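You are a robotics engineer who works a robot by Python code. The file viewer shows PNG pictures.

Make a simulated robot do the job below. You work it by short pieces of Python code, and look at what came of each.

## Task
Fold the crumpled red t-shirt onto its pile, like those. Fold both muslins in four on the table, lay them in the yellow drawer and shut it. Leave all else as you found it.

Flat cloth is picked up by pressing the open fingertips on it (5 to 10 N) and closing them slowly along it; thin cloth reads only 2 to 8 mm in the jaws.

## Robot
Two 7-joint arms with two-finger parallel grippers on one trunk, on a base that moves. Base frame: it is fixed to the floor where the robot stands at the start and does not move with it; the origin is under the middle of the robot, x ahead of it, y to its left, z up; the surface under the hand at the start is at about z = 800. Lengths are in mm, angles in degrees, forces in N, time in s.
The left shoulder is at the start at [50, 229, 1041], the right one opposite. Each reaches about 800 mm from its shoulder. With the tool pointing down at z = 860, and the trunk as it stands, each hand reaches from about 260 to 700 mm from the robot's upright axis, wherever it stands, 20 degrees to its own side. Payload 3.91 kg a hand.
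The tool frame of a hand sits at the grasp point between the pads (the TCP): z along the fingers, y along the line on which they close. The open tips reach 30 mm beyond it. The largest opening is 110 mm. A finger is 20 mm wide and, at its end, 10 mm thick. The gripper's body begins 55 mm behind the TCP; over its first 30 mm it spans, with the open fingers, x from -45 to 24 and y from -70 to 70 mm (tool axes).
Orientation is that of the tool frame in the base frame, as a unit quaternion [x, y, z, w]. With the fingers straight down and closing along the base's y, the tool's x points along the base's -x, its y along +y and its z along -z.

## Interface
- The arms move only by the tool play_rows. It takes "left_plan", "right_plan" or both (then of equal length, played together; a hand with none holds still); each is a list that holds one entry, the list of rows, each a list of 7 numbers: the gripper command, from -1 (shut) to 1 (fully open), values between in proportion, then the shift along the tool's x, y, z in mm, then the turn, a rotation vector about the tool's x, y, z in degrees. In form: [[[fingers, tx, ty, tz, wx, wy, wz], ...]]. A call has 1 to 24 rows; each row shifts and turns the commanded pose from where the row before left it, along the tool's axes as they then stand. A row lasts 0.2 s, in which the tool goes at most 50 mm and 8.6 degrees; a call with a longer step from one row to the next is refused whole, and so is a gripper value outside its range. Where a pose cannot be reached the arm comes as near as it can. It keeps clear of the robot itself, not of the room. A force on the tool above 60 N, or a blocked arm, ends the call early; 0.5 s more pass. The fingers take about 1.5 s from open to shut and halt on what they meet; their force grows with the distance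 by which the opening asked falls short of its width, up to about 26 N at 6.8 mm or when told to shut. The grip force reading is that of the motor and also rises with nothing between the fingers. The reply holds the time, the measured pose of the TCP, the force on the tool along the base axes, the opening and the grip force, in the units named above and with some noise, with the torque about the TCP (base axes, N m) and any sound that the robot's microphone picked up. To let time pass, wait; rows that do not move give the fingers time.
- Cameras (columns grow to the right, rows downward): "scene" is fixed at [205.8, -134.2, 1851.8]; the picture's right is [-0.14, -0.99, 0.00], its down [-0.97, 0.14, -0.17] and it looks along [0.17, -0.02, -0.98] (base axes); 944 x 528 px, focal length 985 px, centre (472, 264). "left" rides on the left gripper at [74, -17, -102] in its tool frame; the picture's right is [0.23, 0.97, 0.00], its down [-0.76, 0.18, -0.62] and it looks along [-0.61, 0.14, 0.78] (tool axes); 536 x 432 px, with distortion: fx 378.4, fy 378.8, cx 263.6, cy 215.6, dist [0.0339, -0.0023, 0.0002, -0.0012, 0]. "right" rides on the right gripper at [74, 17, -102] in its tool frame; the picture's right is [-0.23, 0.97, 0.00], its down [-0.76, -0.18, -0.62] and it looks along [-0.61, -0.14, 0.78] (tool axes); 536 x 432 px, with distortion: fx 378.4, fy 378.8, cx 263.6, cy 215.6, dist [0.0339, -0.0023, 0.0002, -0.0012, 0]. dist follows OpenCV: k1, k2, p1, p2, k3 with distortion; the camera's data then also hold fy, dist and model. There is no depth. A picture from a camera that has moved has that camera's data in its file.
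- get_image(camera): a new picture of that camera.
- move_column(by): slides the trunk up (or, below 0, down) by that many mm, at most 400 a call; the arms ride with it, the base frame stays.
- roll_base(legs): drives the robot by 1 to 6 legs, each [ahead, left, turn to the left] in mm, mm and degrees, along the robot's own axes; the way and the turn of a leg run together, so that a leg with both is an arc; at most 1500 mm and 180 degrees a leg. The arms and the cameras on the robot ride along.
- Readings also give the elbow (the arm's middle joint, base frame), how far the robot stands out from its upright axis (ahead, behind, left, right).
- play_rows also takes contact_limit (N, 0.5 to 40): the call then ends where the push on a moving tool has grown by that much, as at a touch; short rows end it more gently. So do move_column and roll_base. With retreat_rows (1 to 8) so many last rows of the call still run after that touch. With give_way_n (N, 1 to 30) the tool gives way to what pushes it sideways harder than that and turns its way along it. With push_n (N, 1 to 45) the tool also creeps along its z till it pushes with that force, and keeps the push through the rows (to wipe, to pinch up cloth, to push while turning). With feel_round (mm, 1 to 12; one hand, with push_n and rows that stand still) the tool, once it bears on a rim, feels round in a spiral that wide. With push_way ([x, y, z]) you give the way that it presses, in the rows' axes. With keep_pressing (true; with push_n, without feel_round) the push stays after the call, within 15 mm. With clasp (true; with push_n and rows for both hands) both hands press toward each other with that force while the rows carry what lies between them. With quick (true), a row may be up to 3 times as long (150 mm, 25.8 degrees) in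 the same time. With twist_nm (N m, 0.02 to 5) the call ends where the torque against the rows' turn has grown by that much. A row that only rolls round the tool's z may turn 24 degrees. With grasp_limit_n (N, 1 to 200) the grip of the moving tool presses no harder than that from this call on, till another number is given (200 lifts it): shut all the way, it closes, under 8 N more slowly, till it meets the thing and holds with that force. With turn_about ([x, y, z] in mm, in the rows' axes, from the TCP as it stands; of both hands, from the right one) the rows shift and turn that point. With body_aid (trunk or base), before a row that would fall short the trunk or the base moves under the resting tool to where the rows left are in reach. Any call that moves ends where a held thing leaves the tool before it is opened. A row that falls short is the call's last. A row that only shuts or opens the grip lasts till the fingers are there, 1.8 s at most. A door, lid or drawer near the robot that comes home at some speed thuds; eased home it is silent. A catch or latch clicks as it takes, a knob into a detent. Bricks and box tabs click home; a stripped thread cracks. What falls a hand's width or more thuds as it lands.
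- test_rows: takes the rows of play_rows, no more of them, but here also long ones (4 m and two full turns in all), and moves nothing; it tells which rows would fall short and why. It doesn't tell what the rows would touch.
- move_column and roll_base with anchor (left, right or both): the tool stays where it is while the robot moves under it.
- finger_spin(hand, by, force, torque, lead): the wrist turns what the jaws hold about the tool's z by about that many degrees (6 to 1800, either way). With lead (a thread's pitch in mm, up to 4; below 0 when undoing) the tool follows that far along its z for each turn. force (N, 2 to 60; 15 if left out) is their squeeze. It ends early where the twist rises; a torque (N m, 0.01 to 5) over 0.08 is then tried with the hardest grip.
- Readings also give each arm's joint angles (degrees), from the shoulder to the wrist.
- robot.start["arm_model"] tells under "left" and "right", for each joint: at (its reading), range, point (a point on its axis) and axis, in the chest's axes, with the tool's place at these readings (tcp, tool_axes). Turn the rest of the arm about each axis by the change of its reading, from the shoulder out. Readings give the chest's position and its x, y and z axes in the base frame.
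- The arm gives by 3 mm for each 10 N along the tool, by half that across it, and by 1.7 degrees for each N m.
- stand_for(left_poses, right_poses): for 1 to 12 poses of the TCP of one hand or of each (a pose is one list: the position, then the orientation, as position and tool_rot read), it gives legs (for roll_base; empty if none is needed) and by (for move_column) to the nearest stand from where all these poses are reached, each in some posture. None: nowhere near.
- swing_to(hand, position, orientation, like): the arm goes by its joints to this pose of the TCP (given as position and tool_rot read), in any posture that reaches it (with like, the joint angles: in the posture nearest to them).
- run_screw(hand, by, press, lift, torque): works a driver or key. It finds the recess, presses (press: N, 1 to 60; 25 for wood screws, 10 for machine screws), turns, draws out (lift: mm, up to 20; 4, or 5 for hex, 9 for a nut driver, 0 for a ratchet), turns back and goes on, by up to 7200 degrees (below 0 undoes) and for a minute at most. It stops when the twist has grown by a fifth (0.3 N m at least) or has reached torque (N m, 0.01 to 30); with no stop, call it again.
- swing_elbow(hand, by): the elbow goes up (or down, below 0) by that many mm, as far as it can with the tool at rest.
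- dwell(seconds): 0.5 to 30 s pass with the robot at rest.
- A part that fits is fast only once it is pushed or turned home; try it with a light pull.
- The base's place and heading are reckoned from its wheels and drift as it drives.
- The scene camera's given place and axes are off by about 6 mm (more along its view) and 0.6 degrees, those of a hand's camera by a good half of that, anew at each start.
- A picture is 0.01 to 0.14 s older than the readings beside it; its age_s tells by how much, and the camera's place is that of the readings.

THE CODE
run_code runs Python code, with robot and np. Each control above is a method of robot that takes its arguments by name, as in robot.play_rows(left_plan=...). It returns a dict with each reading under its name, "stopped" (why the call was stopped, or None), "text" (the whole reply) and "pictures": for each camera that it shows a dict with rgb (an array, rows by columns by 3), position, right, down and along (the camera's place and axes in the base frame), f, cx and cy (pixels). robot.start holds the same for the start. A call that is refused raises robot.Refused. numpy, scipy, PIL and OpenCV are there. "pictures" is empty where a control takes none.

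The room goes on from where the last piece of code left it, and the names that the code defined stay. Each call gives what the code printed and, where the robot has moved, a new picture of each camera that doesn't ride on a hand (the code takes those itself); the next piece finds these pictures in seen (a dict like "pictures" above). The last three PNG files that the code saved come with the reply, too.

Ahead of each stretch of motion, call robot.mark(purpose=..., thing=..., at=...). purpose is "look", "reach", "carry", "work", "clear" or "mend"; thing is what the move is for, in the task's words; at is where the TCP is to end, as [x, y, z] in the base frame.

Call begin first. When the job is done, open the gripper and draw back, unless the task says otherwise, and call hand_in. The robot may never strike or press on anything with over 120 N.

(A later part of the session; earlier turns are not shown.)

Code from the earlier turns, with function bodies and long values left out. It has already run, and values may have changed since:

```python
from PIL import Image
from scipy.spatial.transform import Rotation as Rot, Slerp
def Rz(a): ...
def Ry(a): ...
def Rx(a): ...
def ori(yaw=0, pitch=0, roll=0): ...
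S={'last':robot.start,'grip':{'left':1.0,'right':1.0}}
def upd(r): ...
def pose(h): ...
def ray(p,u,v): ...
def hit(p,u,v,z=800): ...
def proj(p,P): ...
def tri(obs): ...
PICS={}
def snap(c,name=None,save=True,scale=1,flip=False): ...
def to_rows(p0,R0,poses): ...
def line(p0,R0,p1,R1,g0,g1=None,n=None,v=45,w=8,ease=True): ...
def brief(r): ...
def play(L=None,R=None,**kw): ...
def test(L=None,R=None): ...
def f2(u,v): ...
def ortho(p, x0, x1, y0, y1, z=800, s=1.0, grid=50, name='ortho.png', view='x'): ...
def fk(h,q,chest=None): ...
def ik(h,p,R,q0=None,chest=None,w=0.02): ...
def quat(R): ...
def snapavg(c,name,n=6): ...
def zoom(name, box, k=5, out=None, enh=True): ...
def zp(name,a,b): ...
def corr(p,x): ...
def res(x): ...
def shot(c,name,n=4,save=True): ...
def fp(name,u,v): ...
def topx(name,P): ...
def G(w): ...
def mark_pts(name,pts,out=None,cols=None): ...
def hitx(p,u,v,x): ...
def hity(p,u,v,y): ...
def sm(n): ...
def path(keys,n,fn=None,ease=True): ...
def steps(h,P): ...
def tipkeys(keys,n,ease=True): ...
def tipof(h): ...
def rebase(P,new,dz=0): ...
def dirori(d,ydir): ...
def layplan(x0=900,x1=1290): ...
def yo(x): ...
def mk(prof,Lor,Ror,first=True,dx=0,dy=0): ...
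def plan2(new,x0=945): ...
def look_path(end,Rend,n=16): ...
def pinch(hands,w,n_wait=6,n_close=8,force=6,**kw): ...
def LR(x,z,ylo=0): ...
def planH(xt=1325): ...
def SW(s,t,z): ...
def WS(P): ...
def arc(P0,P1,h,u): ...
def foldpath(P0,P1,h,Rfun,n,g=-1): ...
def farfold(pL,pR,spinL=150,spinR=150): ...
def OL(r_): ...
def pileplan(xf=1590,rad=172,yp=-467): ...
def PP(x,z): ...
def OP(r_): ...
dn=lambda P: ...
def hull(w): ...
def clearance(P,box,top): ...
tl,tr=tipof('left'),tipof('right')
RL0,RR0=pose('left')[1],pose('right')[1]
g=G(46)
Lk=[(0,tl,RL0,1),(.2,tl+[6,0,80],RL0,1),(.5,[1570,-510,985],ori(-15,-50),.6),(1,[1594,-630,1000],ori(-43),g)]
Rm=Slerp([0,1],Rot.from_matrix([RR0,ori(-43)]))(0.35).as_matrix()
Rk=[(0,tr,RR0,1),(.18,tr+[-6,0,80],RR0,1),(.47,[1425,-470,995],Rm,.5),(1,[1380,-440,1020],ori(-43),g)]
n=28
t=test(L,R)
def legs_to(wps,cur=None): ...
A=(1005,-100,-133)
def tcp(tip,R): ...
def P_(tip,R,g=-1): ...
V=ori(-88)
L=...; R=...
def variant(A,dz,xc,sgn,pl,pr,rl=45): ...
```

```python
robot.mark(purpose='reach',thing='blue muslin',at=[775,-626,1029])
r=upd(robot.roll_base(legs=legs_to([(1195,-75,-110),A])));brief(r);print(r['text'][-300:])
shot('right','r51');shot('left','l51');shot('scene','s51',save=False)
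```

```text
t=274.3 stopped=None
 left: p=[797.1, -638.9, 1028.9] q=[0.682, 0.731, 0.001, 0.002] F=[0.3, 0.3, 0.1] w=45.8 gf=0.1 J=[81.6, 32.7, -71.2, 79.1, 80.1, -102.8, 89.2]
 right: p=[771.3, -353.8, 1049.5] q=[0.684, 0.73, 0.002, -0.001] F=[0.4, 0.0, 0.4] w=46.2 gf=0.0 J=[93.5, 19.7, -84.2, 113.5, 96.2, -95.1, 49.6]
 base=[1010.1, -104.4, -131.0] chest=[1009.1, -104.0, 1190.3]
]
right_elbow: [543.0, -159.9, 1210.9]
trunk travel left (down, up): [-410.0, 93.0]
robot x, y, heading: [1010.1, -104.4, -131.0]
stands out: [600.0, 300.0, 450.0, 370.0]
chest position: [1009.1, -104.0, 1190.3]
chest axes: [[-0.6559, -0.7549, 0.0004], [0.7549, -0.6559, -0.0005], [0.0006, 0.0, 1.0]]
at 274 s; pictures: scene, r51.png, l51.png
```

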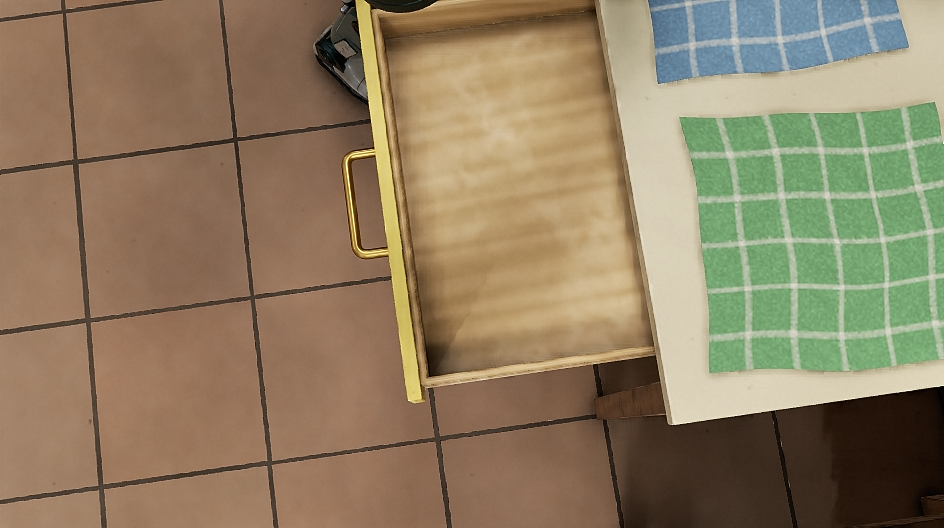

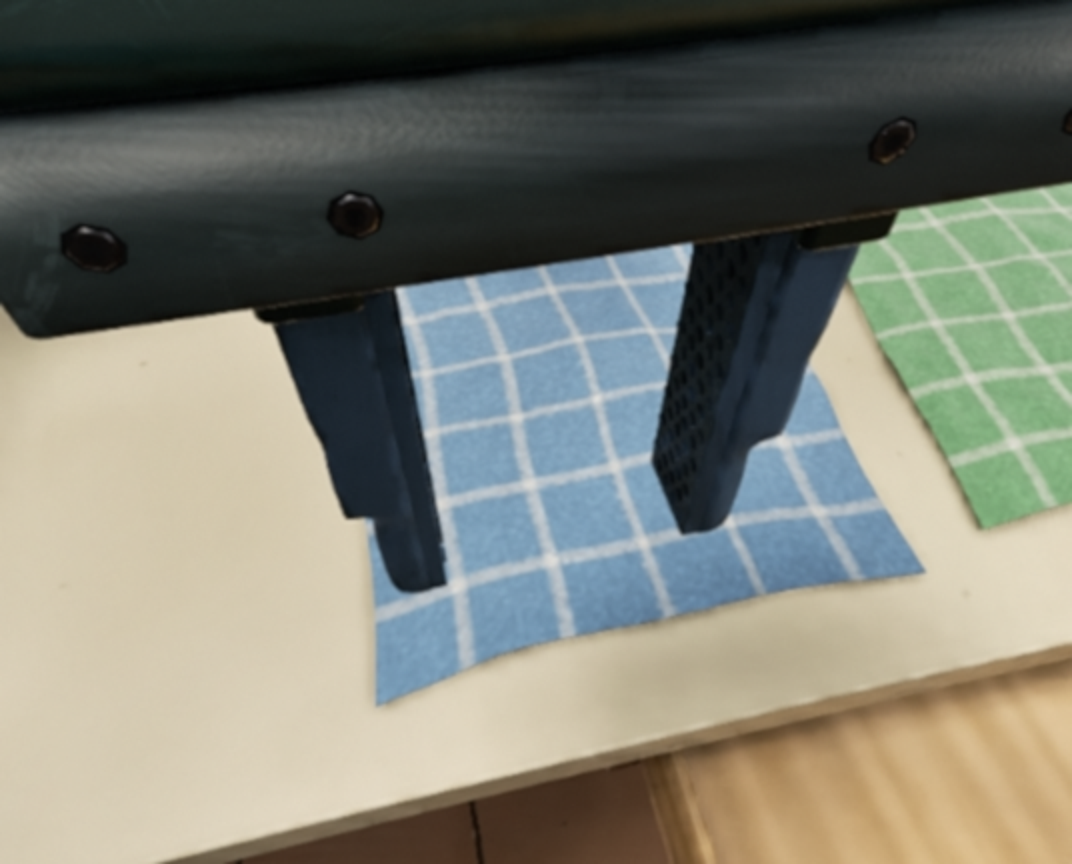

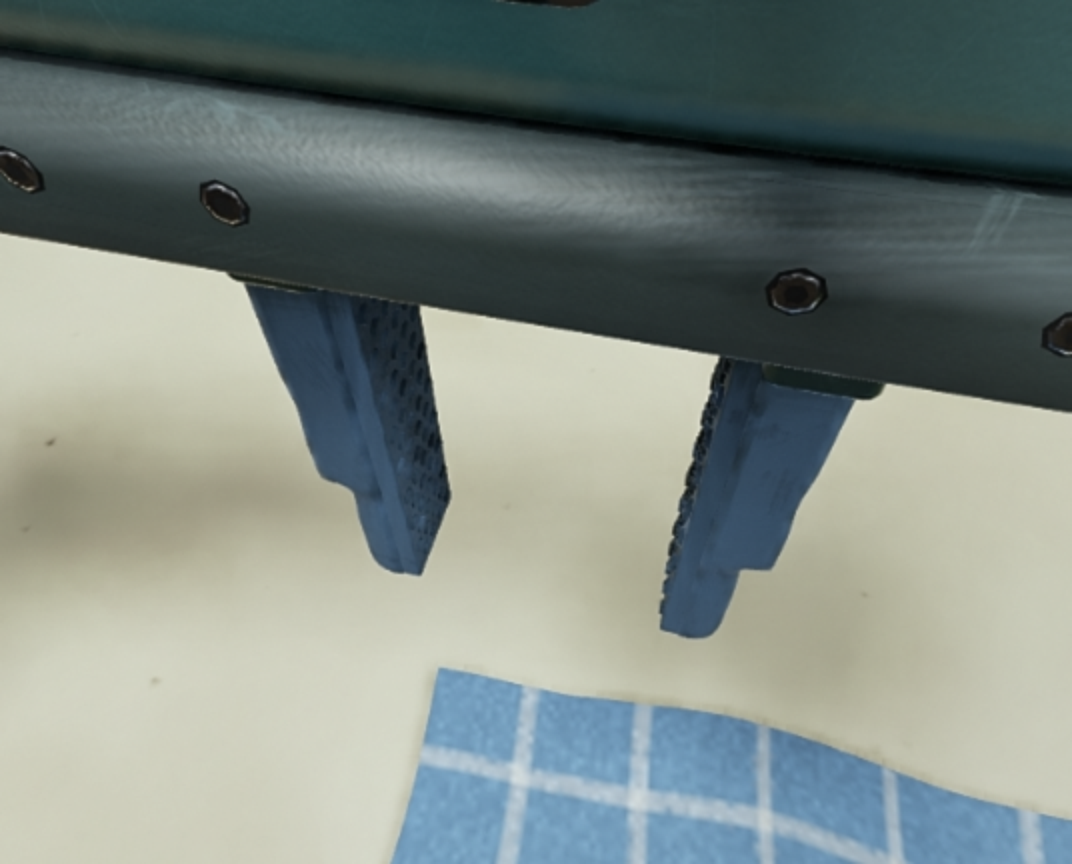

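```python
for nm,pts in(('r51',[(378,706),(468,667),(568,636),(669,615),(762,594),(858,578),(925,572),(647,540),(552,562),(456,590),(825,513),(881,505),(377,615),(617,465),(597,400),(579,338),(553,291),(982,529)]),('l51',[(440,668),(531,686),(644,704),(765,726),(890,768),(1030,810),(765,817),(638,796),(521,772),(423,755)])):
    for u,v in pts: print(nm,u,v,hit(*fp(nm,u,v),801).round(1))
a=ortho(PICS['r51'],520,900,-760,-330,801,2,50,'o1.png','-y');b=ortho(PICS['l51'],520,900,-760,-330,801,2,50,'o2.png','-y')
Image.fromarray(np.hstack([np.array(Image.open('o1.png')),np.array(Image.open('o2.png'))])).save('o3.png')
import os;os.remove('o1.png');os.remove('o2.png')
for u,v in[(658,83),(909,46),(680,117),(935,102),(709,372)]: print(hit(PICS['s51'],u,v,801).round(1))
```

```text
r51 378 706 [ 843.2 -399.4  801. ]
r51 468 667 [ 800.9 -410.5  801. ]
r51 568 636 [ 751.6 -417.8  801. ]
r51 669 615 [ 700.7 -420.3  801. ]
r51 762 594 [ 652.  -423.7  801. ]
r51 858 578 [ 601.5 -424.5  801. ]
r51 925 572 [ 567.  -422.4  801. ]
r51 647 540 [ 701.  -462.8  801. ]
r51 552 562 [ 752.5 -458.3  801. ]
r51 456 590 [ 802.9 -450.7  801. ]
r51 825 513 [ 602.8 -463.5  801. ]
r51 881 505 [ 571.3 -463.5  801. ]
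r51 377 615 [ 842.4 -443.8  801. ]
r51 617 465 [ 705.8 -512.6  801. ]
r51 597 400 [ 707.1 -561.6  801. ]
r51 579 338 [ 707.8 -614.9  801. ]
r51 553 291 [ 716.8 -661.9  801. ]
r51 982 529 [ 526.2 -441.1  801. ]
l51 440 668 [ 859.7 -678.8  801. ]
l51 531 686 [ 818.4 -683.2  801. ]
l51 644 704 [ 769.4 -690.5  801. ]
l51 765 726 [ 718.6 -697.1  801. ]
l51 890 768 [ 668.4 -695.9  801. ]
l51 1030 810 [ 616.6 -696.8  801. ]
l51 765 817 [ 714.5 -662.   801. ]
l51 638 796 [ 763.8 -654.1  801. ]
l51 521 772 [ 811.4 -648.4  801. ]
l51 423 755 [ 852.3 -642.5  801. ]
[ 563.  -395.5  801. ]
[ 566.2 -683.   801. ]
[ 520.5 -412.8  801. ]
[ 497.5 -697.4  801. ]
[ 238.  -393.1  801. ]
at 274 s; pictures: o3.png
```

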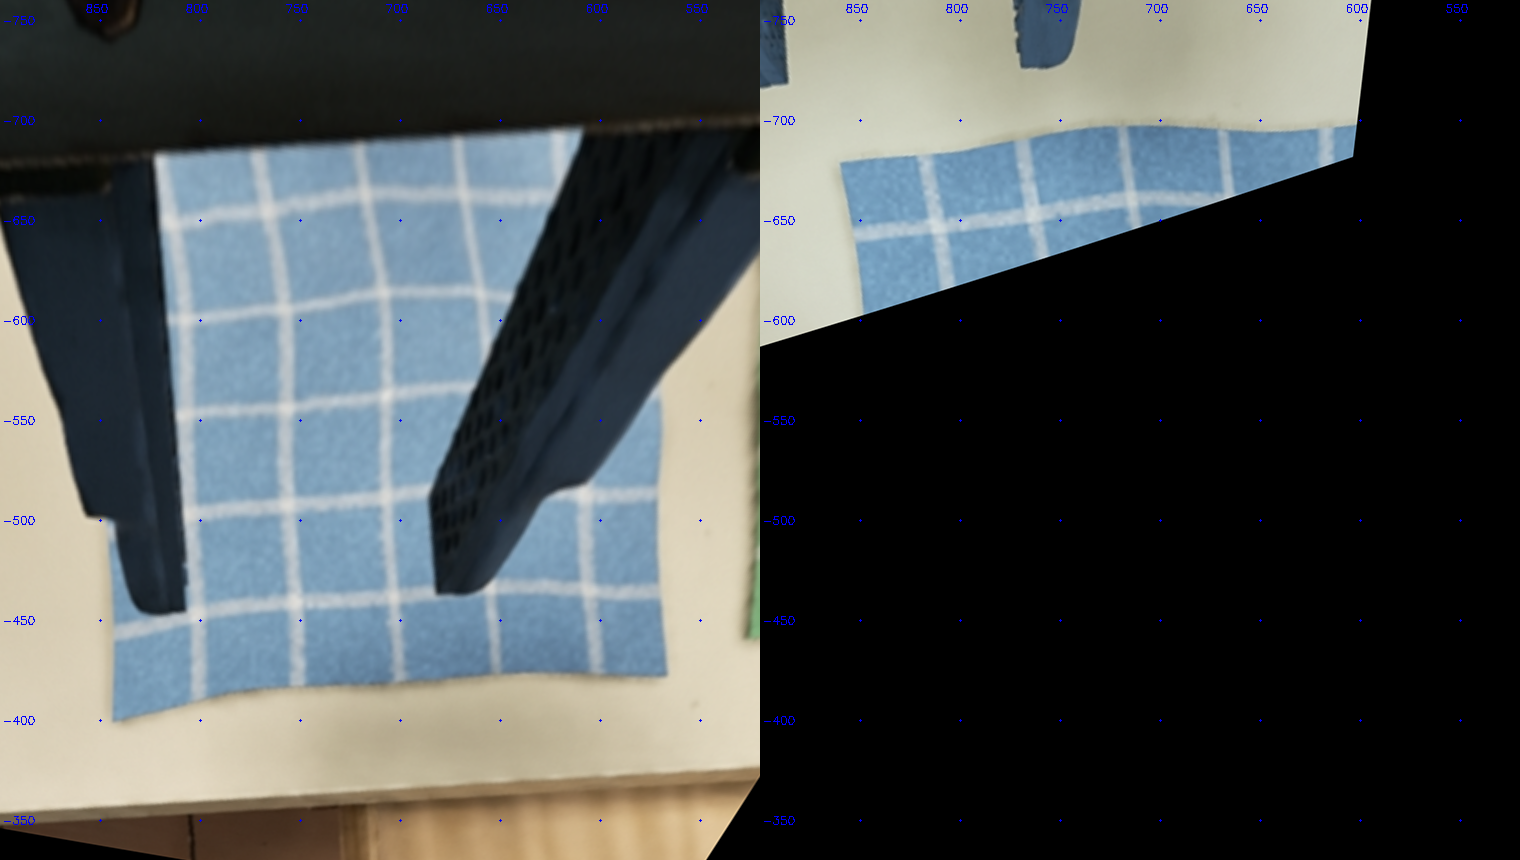

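```python
yaw=-86.6
VL,VR=ori(yaw,0),ori(yaw,15)
pL=np.array([719.5,-675,808]);pR=np.array([705.8,-446,810])
g=G(44)
Lk=[(0,tipof('left'),pose('left')[1],G(46)),(.65,pL+[3,2,60],VL,g),(1,pL,VL,g)]
Rk=[(0,tipof('right'),pose('right')[1],G(46)),(.65,pR+[3,12,60],VR,g),(1,pR,VR,g)]
L=tipkeys(Lk,10);R=tipkeys(Rk,10)
print(steps('left',L),steps('right',R));t=test(L,R);print(t)
if 'every row' in t:
    robot.mark(purpose='reach',thing='blue muslin',at=list(R[-1][0].round()))
    r=play(L,R);brief(r)
    shot('right','r52');shot('left','l52')
```

```text
(np.float64(31.7), np.float64(0.1)) (np.float64(36.7), np.float64(2.8))
every row is in reach
t=276.7 stopped=None
 left: p=[718.3, -674.3, 838.1] q=[0.685, 0.729, 0.003, 0.002] F=[0.0, 0.5, 0.1] w=45.8 gf=0.1 J=[70.2, 7.4, -74.9, 30.6, 69.4, -79.7, 67.1]
 right: p=[704.5, -437.7, 838.3] q=[0.679, 0.722, -0.089, 0.097] F=[0.1, -0.1, 0.4] w=43.3 gf=0.1 J=[71.1, 21.5, -97.4, 94.6, 62.4, -64.9, 34.6]
 base=[1009.6, -104.4, -131.0] chest=[1008.2, -104.1, 1190.5]
at 277 s; pictures: scene, r52.png, l52.png
```

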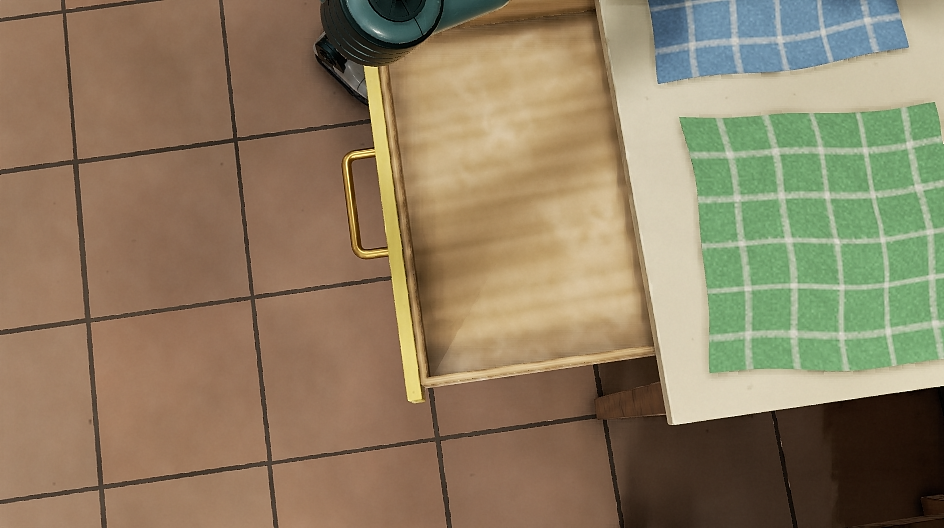

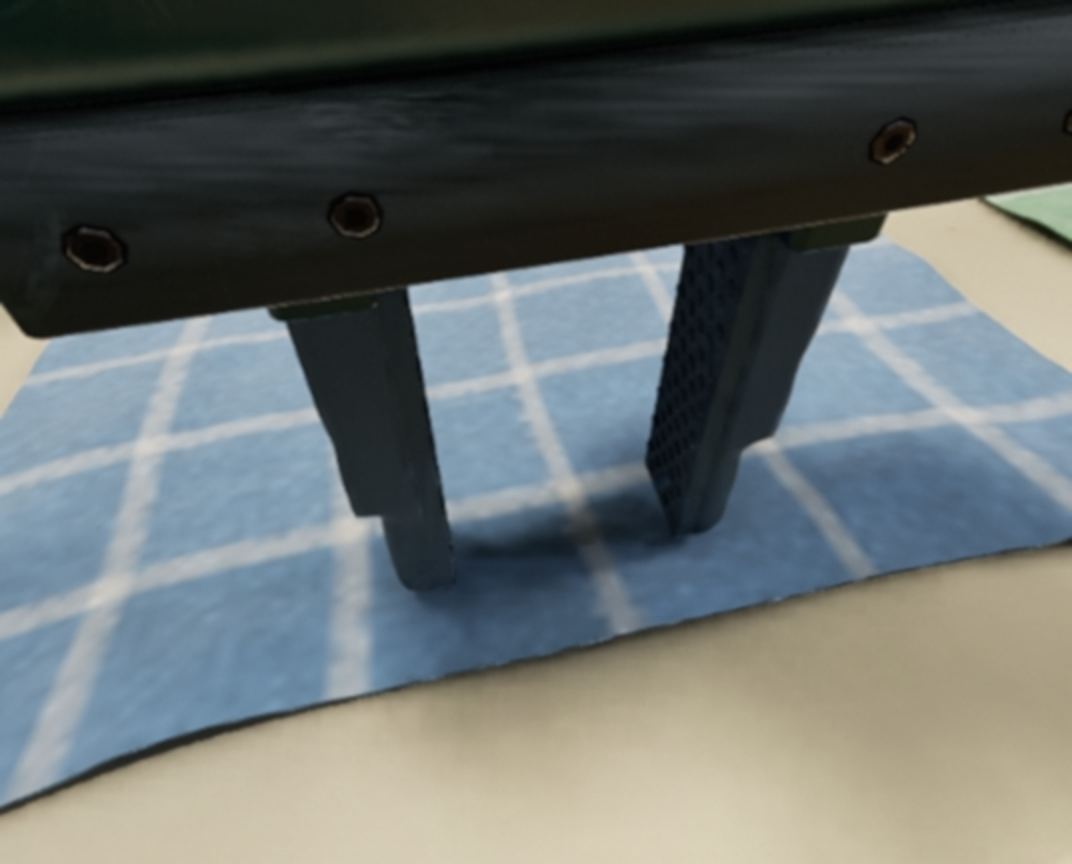

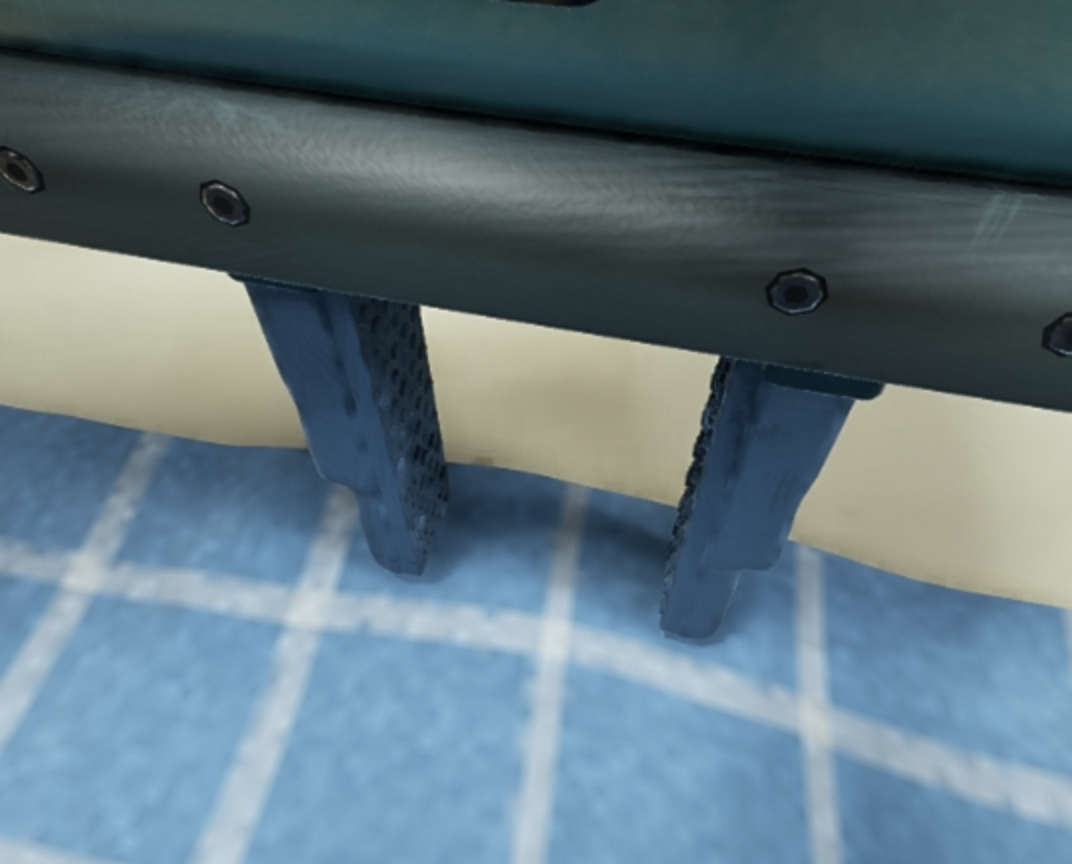

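```python
robot.mark(purpose='work',thing='blue muslin',at=[705,-438,975])
r=pinch(['left','right'],43,n_wait=5,n_close=5,force=6);brief(r)
tl,tr=tipof('left'),tipof('right');print(tl,tr)
if min(r['left_width'],r['right_width'])>0.3:
    L=tipkeys([(0,tl,pose('left')[1],-1),(1,[tl[0],tl[1],940],VL,-1)],8)
    R=tipkeys([(0,tr,pose('right')[1],-1),(1,[tr[0],tr[1],940+tr[2]-tl[2]],VR,-1)],8)
    r=play(L,R);brief(r)
shot('right','r53');shot('left','l53')
```

```text
t=280.7 stopped=None
 left: p=[718.0, -675.2, 831.6] q=[0.687, 0.727, 0.0, 0.001] F=[0.8, 1.2, 7.0] w=2.1 gf=19.7 J=[69.8, 6.3, -74.6, 28.1, 68.9, -78.5, 65.6]
 right: p=[705.6, -441.2, 833.2] q=[0.679, 0.722, -0.09, 0.098] F=[0.3, -1.4, 6.0] w=2.1 gf=24.4 J=[70.4, 20.7, -97.3, 93.1, 62.0, -64.3, 34.1]
 base=[1009.6, -104.4, -131.0] chest=[1008.7, -103.2, 1190.6]
[ 718.  -675.2  801.6] [ 706.2 -449.1  804.3]
t=282.9 stopped=None
 left: p=[719.2, -674.8, 965.9] q=[0.685, 0.729, 0.001, -0.001] F=[0.0, 1.1, -0.2] w=2.1 gf=19.3 J=[78.8, 14.3, -69.8, 46.5, 70.3, -94.9, 74.0]
 right: p=[705.2, -441.1, 969.2] q=[0.68, 0.722, -0.088, 0.091] F=[0.3, -1.0, -0.1] w=2.1 gf=24.1 J=[83.2, 22.8, -88.7, 101.8, 75.1, -78.1, 35.3]
 base=[1009.6, -104.4, -131.0] chest=[1008.2, -104.0, 1189.7]
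at 283 s; pictures: scene, r53.png, l53.png
```

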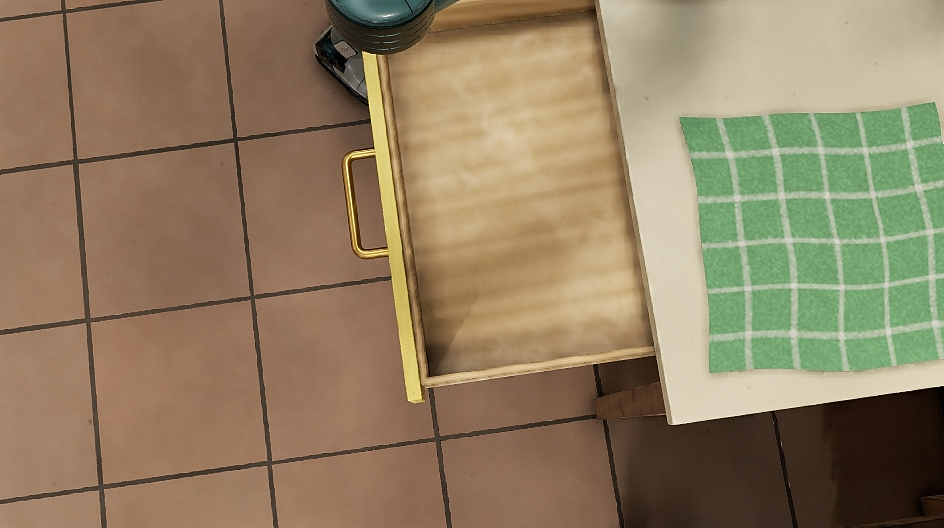

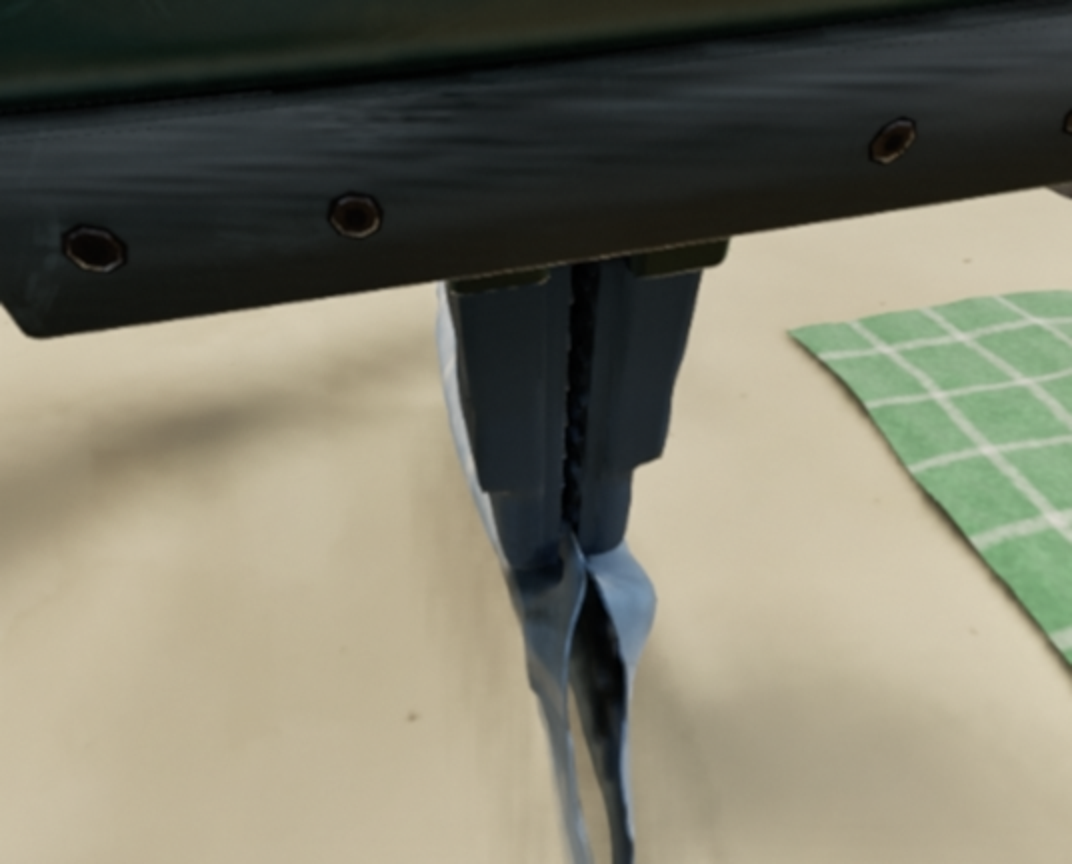

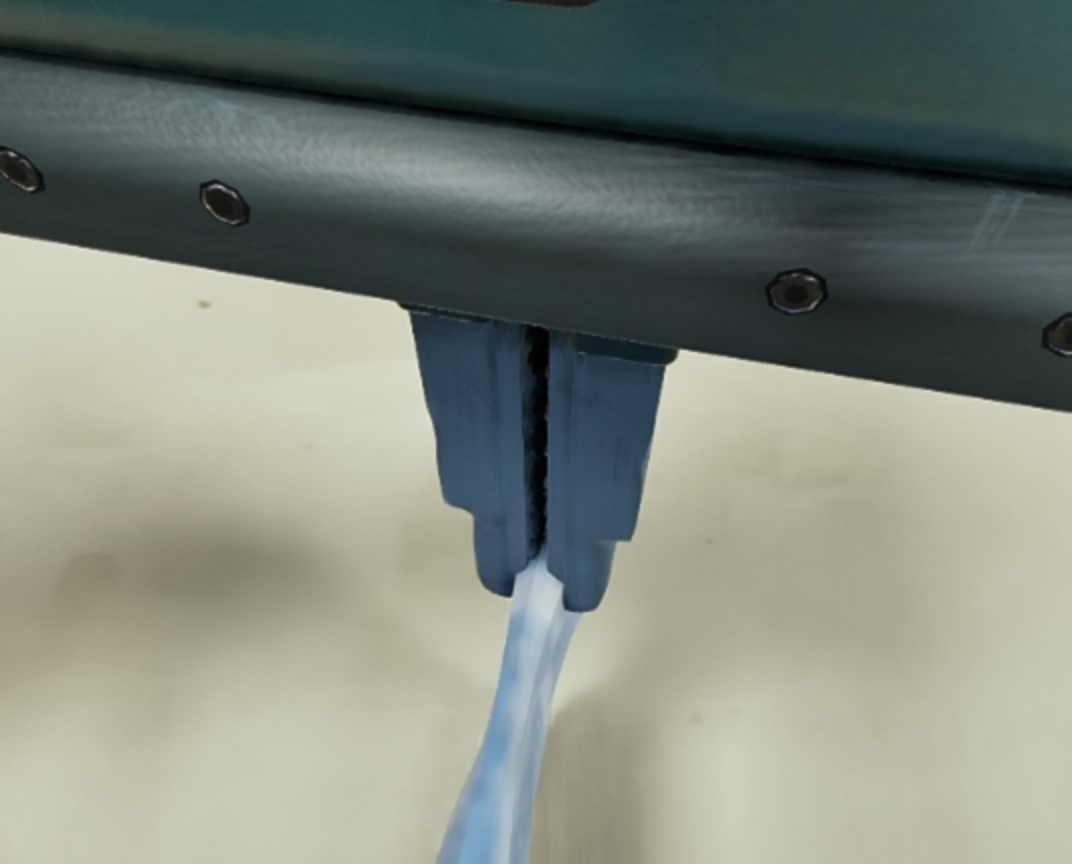

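```python
def axrot(ax,deg): return Rot.from_rotvec(np.array(ax,float)/np.linalg.norm(ax)*np.radians(deg)).as_matrix()
def tiltR(d,deg):
    # rotation that swings down-pointing tips toward the level direction d
    return axrot(np.cross([0,0,-1.],d),deg)
def laykeys(t0,R0,d,adv,zend,ztouch,tilt=45,side=np.zeros(3),dz=0):
    d=np.array(d,float);t0=np.array(t0,float);side=np.array(side,float)
    def q(a,z,s): p=t0+d*a+side*s;p[2]=z+dz;return p
    zm=(ztouch+zend)/2
    return [(0,t0,R0,-1),(.2,q(adv*.13,ztouch,1),tiltR(-d,tilt*.3)@R0,-1),(.6,q(adv*.6,zm,1),tiltR(-d,tilt*.75)@R0,-1),(1,q(adv,zend,1),tiltR(-d,tilt)@R0,-1)]
d=Rz(3.4)@np.array([1,0,0.]);c=Rz(3.4)@np.array([0,1,0.])
tl,tr=tipof('left'),tipof('right')
Lk=laykeys(tl,VL,d,136,816,920,45,c*26.5);Rk=laykeys(tr,VR,d,136,816,920,45,c*25,dz=2)
L=tipkeys(Lk,14);R=tipkeys(Rk,14)
print(steps('left',L),steps('right',R),test(L,R))
def rel(P,w=24,back=18,up=55,n=4):
    p,Rr,_=P[-1];out=[(p,Rr,G(w))]
    k=[(0,p+30*Rr[:,2],Rr,G(w)),(.4,p+(30-back)*Rr[:,2]+[0,0,4],Rr,G(w)),(1,p+(30-back-8)*Rr[:,2]+[0,0,up],Rr,G(w+8))]
    return out+tipkeys(k,n)
L2,R2=rel(L),rel(R)
print(test(L[::2]+L2,R[::2]+R2))
for yr,pr in((3.4,8),(183.4,-12)):
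    WL,WR=ori(183.4,30),ori(yr,pr)
    Lx=[P_([850,-590,930],ori(-130,20)),P_([826,-530,870],WL),P_([826,-530,805],WL),P_([800,-530,940],WL),P_([720,-520,920],tiltR(-c,15)@WL),P_([700,-410,816],tiltR(-c,45)@WL)]
    Rx_=[P_([760,-450,930],ori(-40 if yr<90 else -130,0)),P_([728,-535,870],WR),P_([728,-535,805],WR),P_([702,-535,940],WR),P_([622,-525,920],tiltR(-c,15)@WR),P_([602,-415,816],tiltR(-c,45)@WR)]
    print(yr,test([L[-1],L2[-1]]+Lx,[R[-1],R2[-1]]+Rx_))
```

```text
(np.float64(20.4), np.float64(5.4)) (np.float64(20.2), np.float64(5.4)) every row is in reach
every row is in reach
3.4 every row is in reach
183.4 every row is in reach
at 284 s; pictures: scene
```

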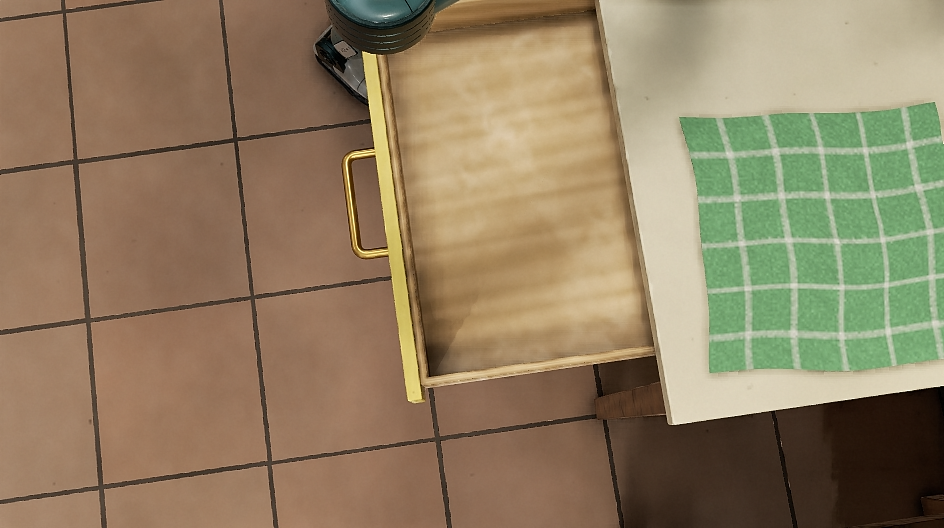

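```python
def laykeys(t0,R0,d,adv,zend,ztop,tilt=45,side=np.zeros(3),dz=0,t1=.2,R1=None):
    d=np.array(d,float);t0=np.array(t0,float);side=np.array(side,float);R1=R0 if R1 is None else R1
    def q(a,z): p=t0+d*a+side;p[2]=z+dz;return p
    return [(0,t0,R0,-1),(t1,q(adv*.05,ztop),tiltR(-d,tilt*.2)@R1,-1),(t1+(1-t1)*.5,q(adv*.53,(ztop+zend)/2),tiltR(-d,tilt*.7)@R1,-1),(1,q(adv,zend),tiltR(-d,tilt)@R1,-1)]
Lk=laykeys(tl,VL,d,138,816,936,45,c*26.5);Rk=laykeys(tr,VR,d,138,816,936,45,c*25,dz=2)
L=tipkeys(Lk,15);R=tipkeys(Rk,15)
t=test(L,R);print(t,steps('left',L),steps('right',R))
if 'every row' in t:
    robot.mark(purpose='work',thing='blue muslin',at=list(R[-1][0].round()))
    r=play(L,R);brief(r)
    shot('right','r54');shot('left','l54')
```

```text
every row is in reach (np.float64(23.1), np.float64(4.2)) (np.float64(22.7), np.float64(4.2))
t=287.7 stopped=None
 left: p=[876.3, -638.5, 837.7] q=[0.634, 0.673, -0.279, -0.26] F=[-0.3, 0.8, 0.1] w=2.1 gf=19.2 J=[35.0, 61.9, -60.4, 99.3, 78.0, -30.3, 69.2]
 right: p=[862.8, -407.8, 838.3] q=[0.594, 0.7, -0.358, -0.173] F=[0.1, -0.3, 0.2] w=2.1 gf=24.4 J=[70.6, -20.8, -120.2, 89.1, 44.0, -106.7, 69.6]
 base=[1009.6, -104.4, -131.0] chest=[1008.1, -104.0, 1191.1]
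at 288 s; pictures: scene, r54.png, l54.png
```

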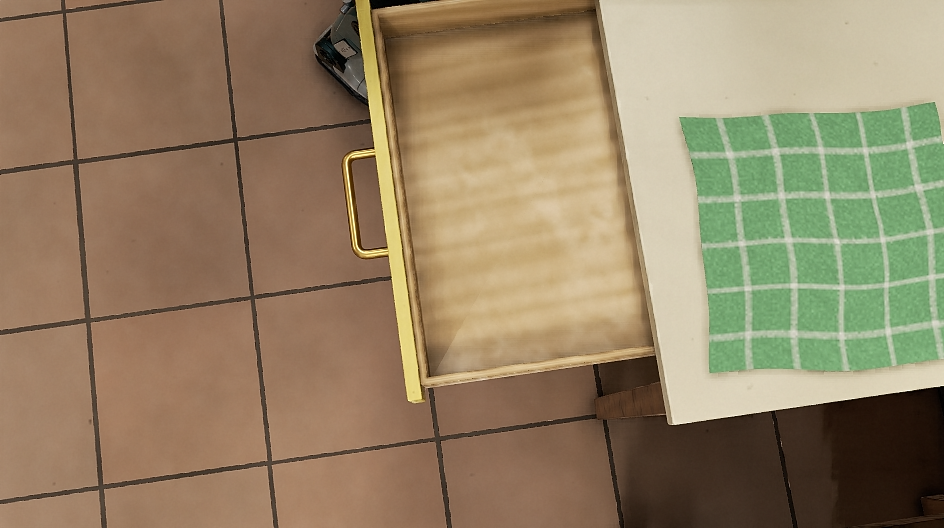

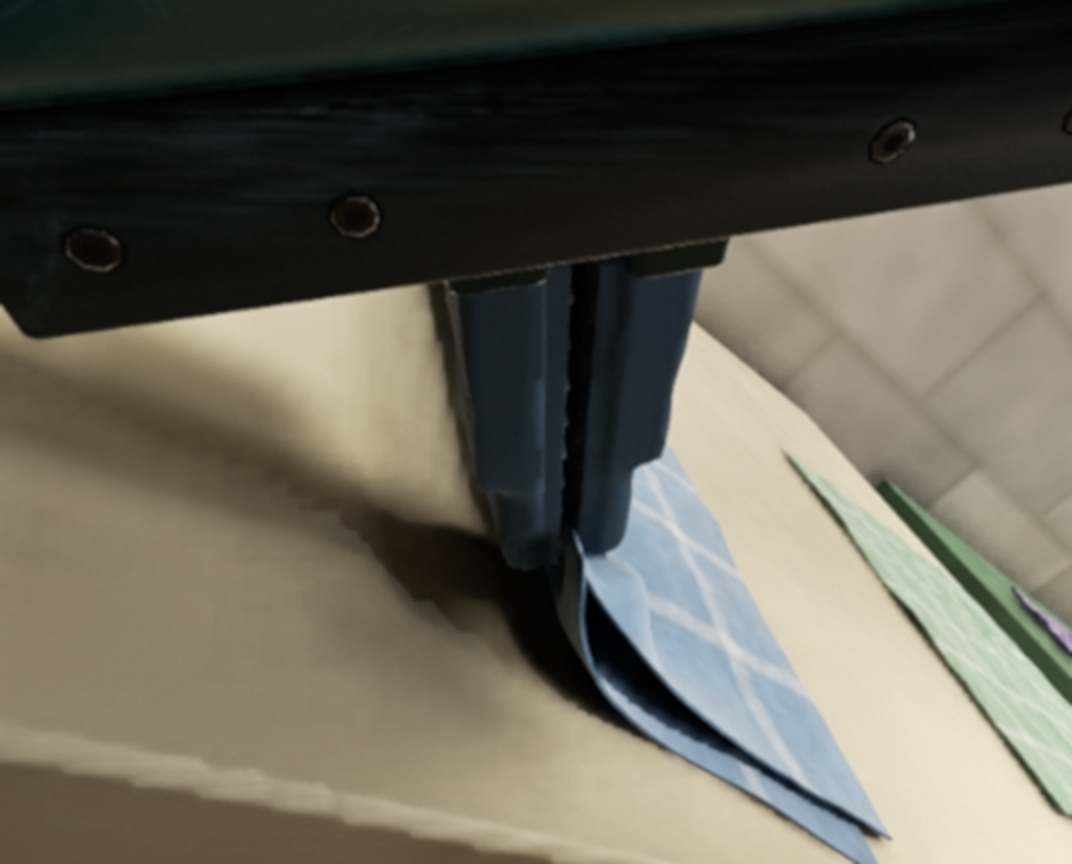

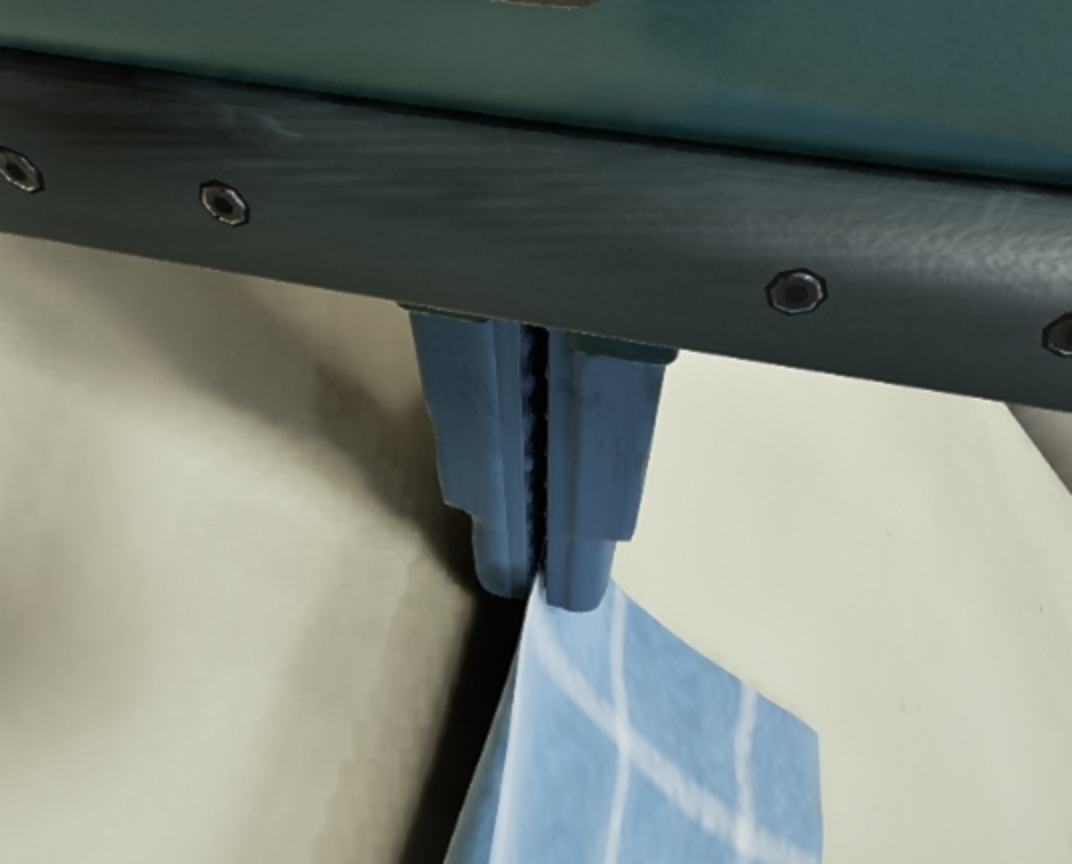

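```python
def relkeys(h,w=24,back=16):
    p,Rr=pose(h);t=tipof(h)
    return [(p,Rr,G(w))],[(0,t,Rr,G(w)),(.14,t-back*Rr[:,2]+[0,0,5],Rr,G(w))]
WL,WR=ori(183.4,28),ori(3.4,12)
l0,Lk=relkeys('left');r0,Rk=relkeys('right',back=12)
Lk+=[(.45,[885,-620,895],ori(-110,10,-25),G(34)),(1,[870,-525,925],WL,G(44))]
Rk+=[(.45,[830,-435,895],ori(-65,12,-22),G(34)),(1,[715,-525,925],WR,G(44))]
L=l0+tipkeys(Lk,19);R=r0+tipkeys(Rk,19)
t=test(L,R);print(t,steps('left',L),steps('right',R))
if 'every row' in t and max(steps('right',R)[1],steps('left',L)[1])<8.6:
    robot.mark(purpose='reach',thing='blue muslin',at=list(R[-1][0].round()))
    r=play(L,R);brief(r)
    shot('right','r55');shot('left','l55')
```

```text
every row is in reach (np.float64(15.6), np.float64(6.8)) (np.float64(21.5), np.float64(7.9))
t=292.9 stopped=None
 left: p=[884.3, -524.8, 951.6] q=[0.97, 0.029, -0.243, 0.007] F=[-0.2, 0.4, -0.1] w=44.1 gf=0.0 J=[53.8, 64.5, -65.0, 129.7, 65.2, -66.0, 17.3]
 right: p=[708.6, -525.0, 954.8] q=[-0.032, 0.994, 0.003, 0.105] F=[0.1, -0.2, 0.2] w=44.1 gf=0.1 J=[84.3, 1.3, -90.4, 57.3, 97.4, -84.1, -79.4]
 base=[1009.6, -104.4, -131.0] chest=[1008.2, -104.1, 1191.2]
at 293 s; pictures: scene, r55.png, l55.png
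```

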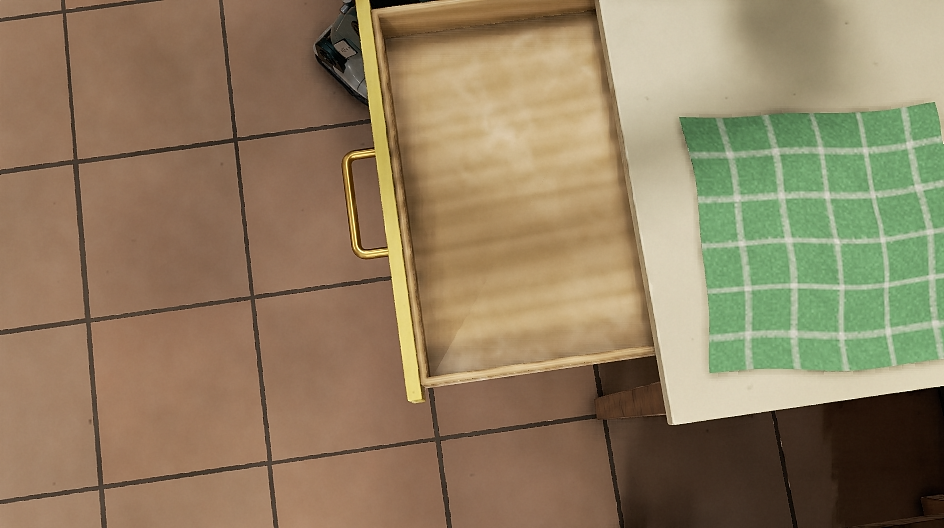

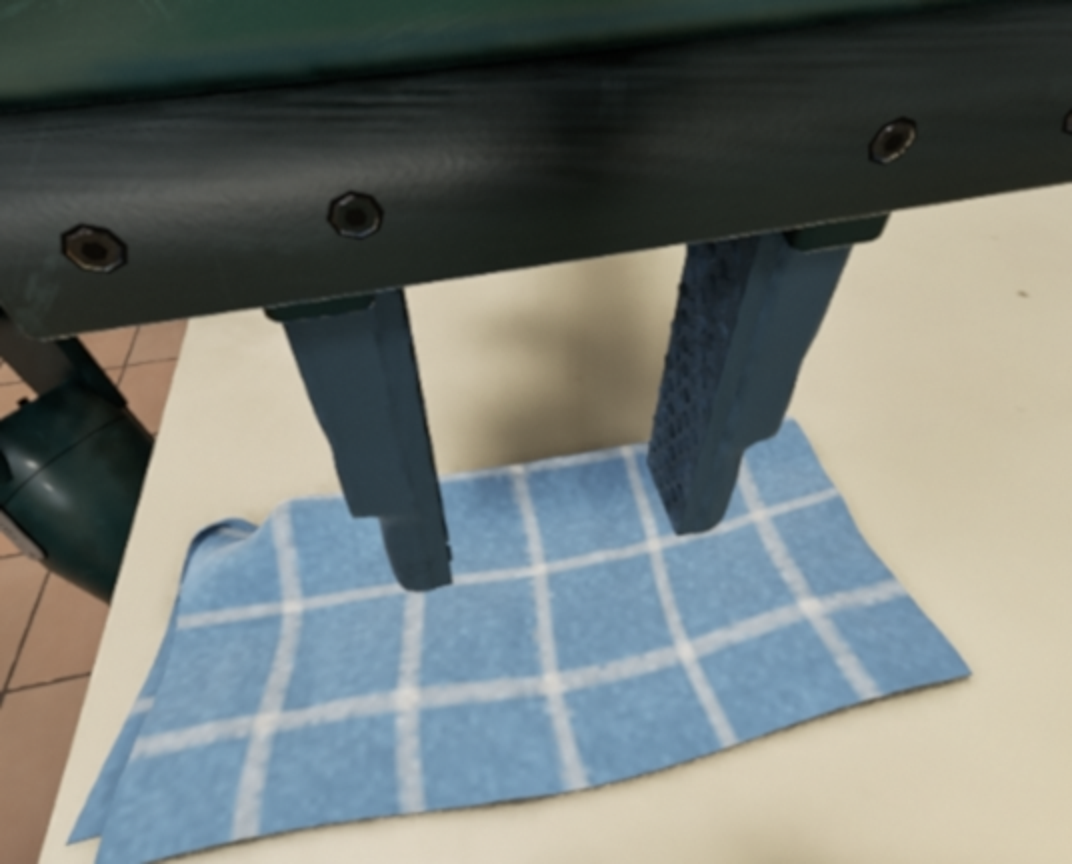

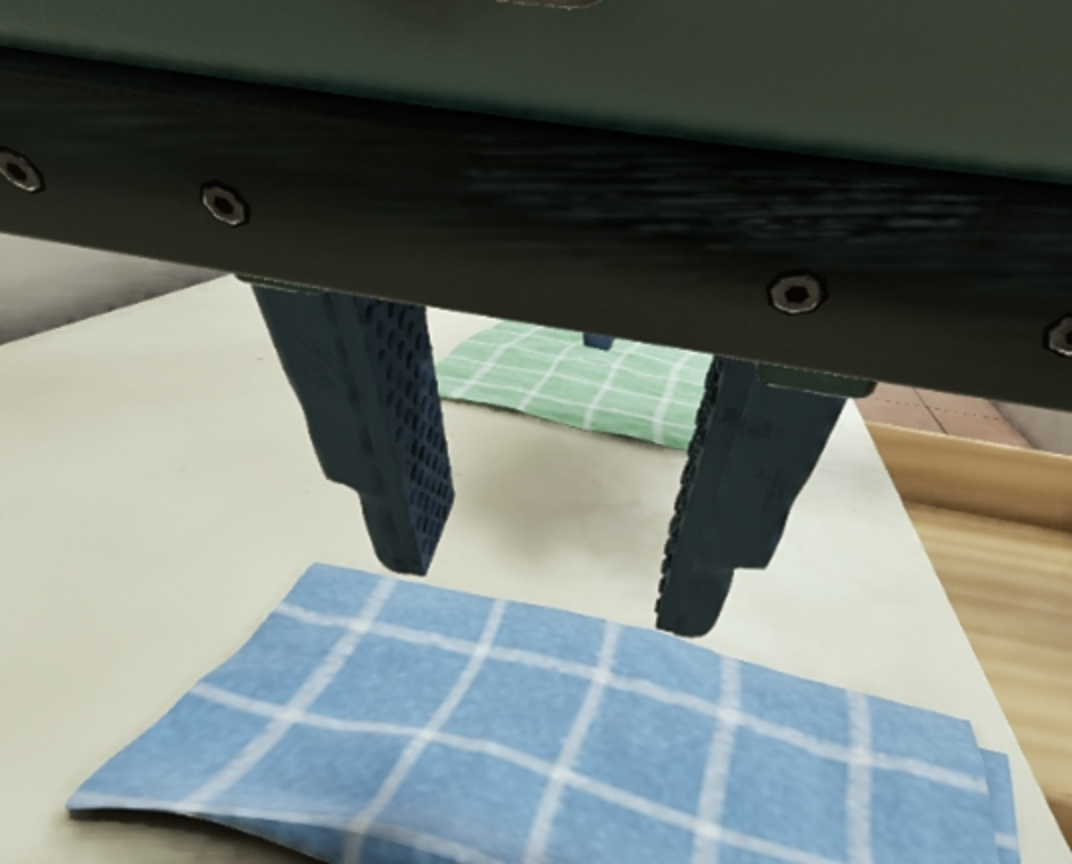

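```python
def ortho2(names,x0,x1,y0,y1,z,s=2,view='-y',out='o3.png'):
    ims=[]
    for nm in names:
        ortho(PICS[nm],x0,x1,y0,y1,z,s,50,'/tmp/_o.png',view);ims.append(np.array(Image.open('/tmp/_o.png')))
    Image.fromarray(np.hstack(ims)).save(out)
ortho2(['r55','l55'],670,910,-710,-350,804,2.5)
for a,b in [((970,675),(316,563)),((795,420),(68,803)),((552,685),(603,676)),((540,568),(561,775)),((683,649),(482,650)),((657,545),(425,735)),((808,604),(361,626)),((760,513),(290,717)),((408,698),(727,714)),((264,722),(860,756)),((575,789),(613,623)),((413,600),(708,833))]:
    print(a,b,tri([fp('r55',*a),fp('l55',*b)]))
im=Image.open('r55.png').crop((100,450,420,700)).resize((1280,1000),Image.BICUBIC);im.save('z.png')
```

```text
(970, 675) (316, 563) (array([ 731.6, -661.9,  802. ]), [np.float64(2.3958209505286803), np.float64(2.3958209505285786)])
(795, 420) (68, 803) (array([ 868.8, -660.8,  803.3]), [np.float64(1.9054766219926444), np.float64(1.9054766219925316)])
(552, 685) (603, 676) (array([ 754.2, -522.9,  801.4]), [np.float64(2.9530457425647865), np.float64(2.953045742564673)])
(540, 568) (561, 775) (array([ 806.4, -527.1,  801. ]), [np.float64(2.760981409570772), np.float64(2.7609814095705403)])
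(683, 649) (482, 650) (array([ 758.9, -571.6,  802. ]), [np.float64(2.3607785688517926), np.float64(2.360778568851723)])
(657, 545) (425, 735) (array([ 807.5, -575.6,  801.9]), [np.float64(2.6132232462482308), np.float64(2.613223246248177)])
(808, 604) (361, 626) (array([ 766.8, -621. ,  804.7]), [np.float64(2.3659694000350515), np.float64(2.3659694000352016)])
(760, 513) (290, 717) (array([ 816.2, -622.5,  801.5]), [np.float64(2.6408806448299487), np.float64(2.6408806448300335)])
(408, 698) (727, 714) (array([ 758.2, -473.9,  802.8]), [np.float64(2.5362703874061845), np.float64(2.536270387406366)])
(264, 722) (860, 756) (array([ 759.6, -425.8,  801.9]), [np.float64(2.2188837481308195), np.float64(2.218883748130845)])
(575, 789) (613, 623) (array([ 718.4, -524.5,  800.5]), [np.float64(2.3592486805363406), np.float64(2.3592486805362674)])
(413, 600) (708, 833) (array([ 805.8, -476.1,  794.9]), [np.float64(2.050227775602098), np.float64(2.050227775602162)])
at 293 s; pictures: _o.png, o3.png, z.png
```

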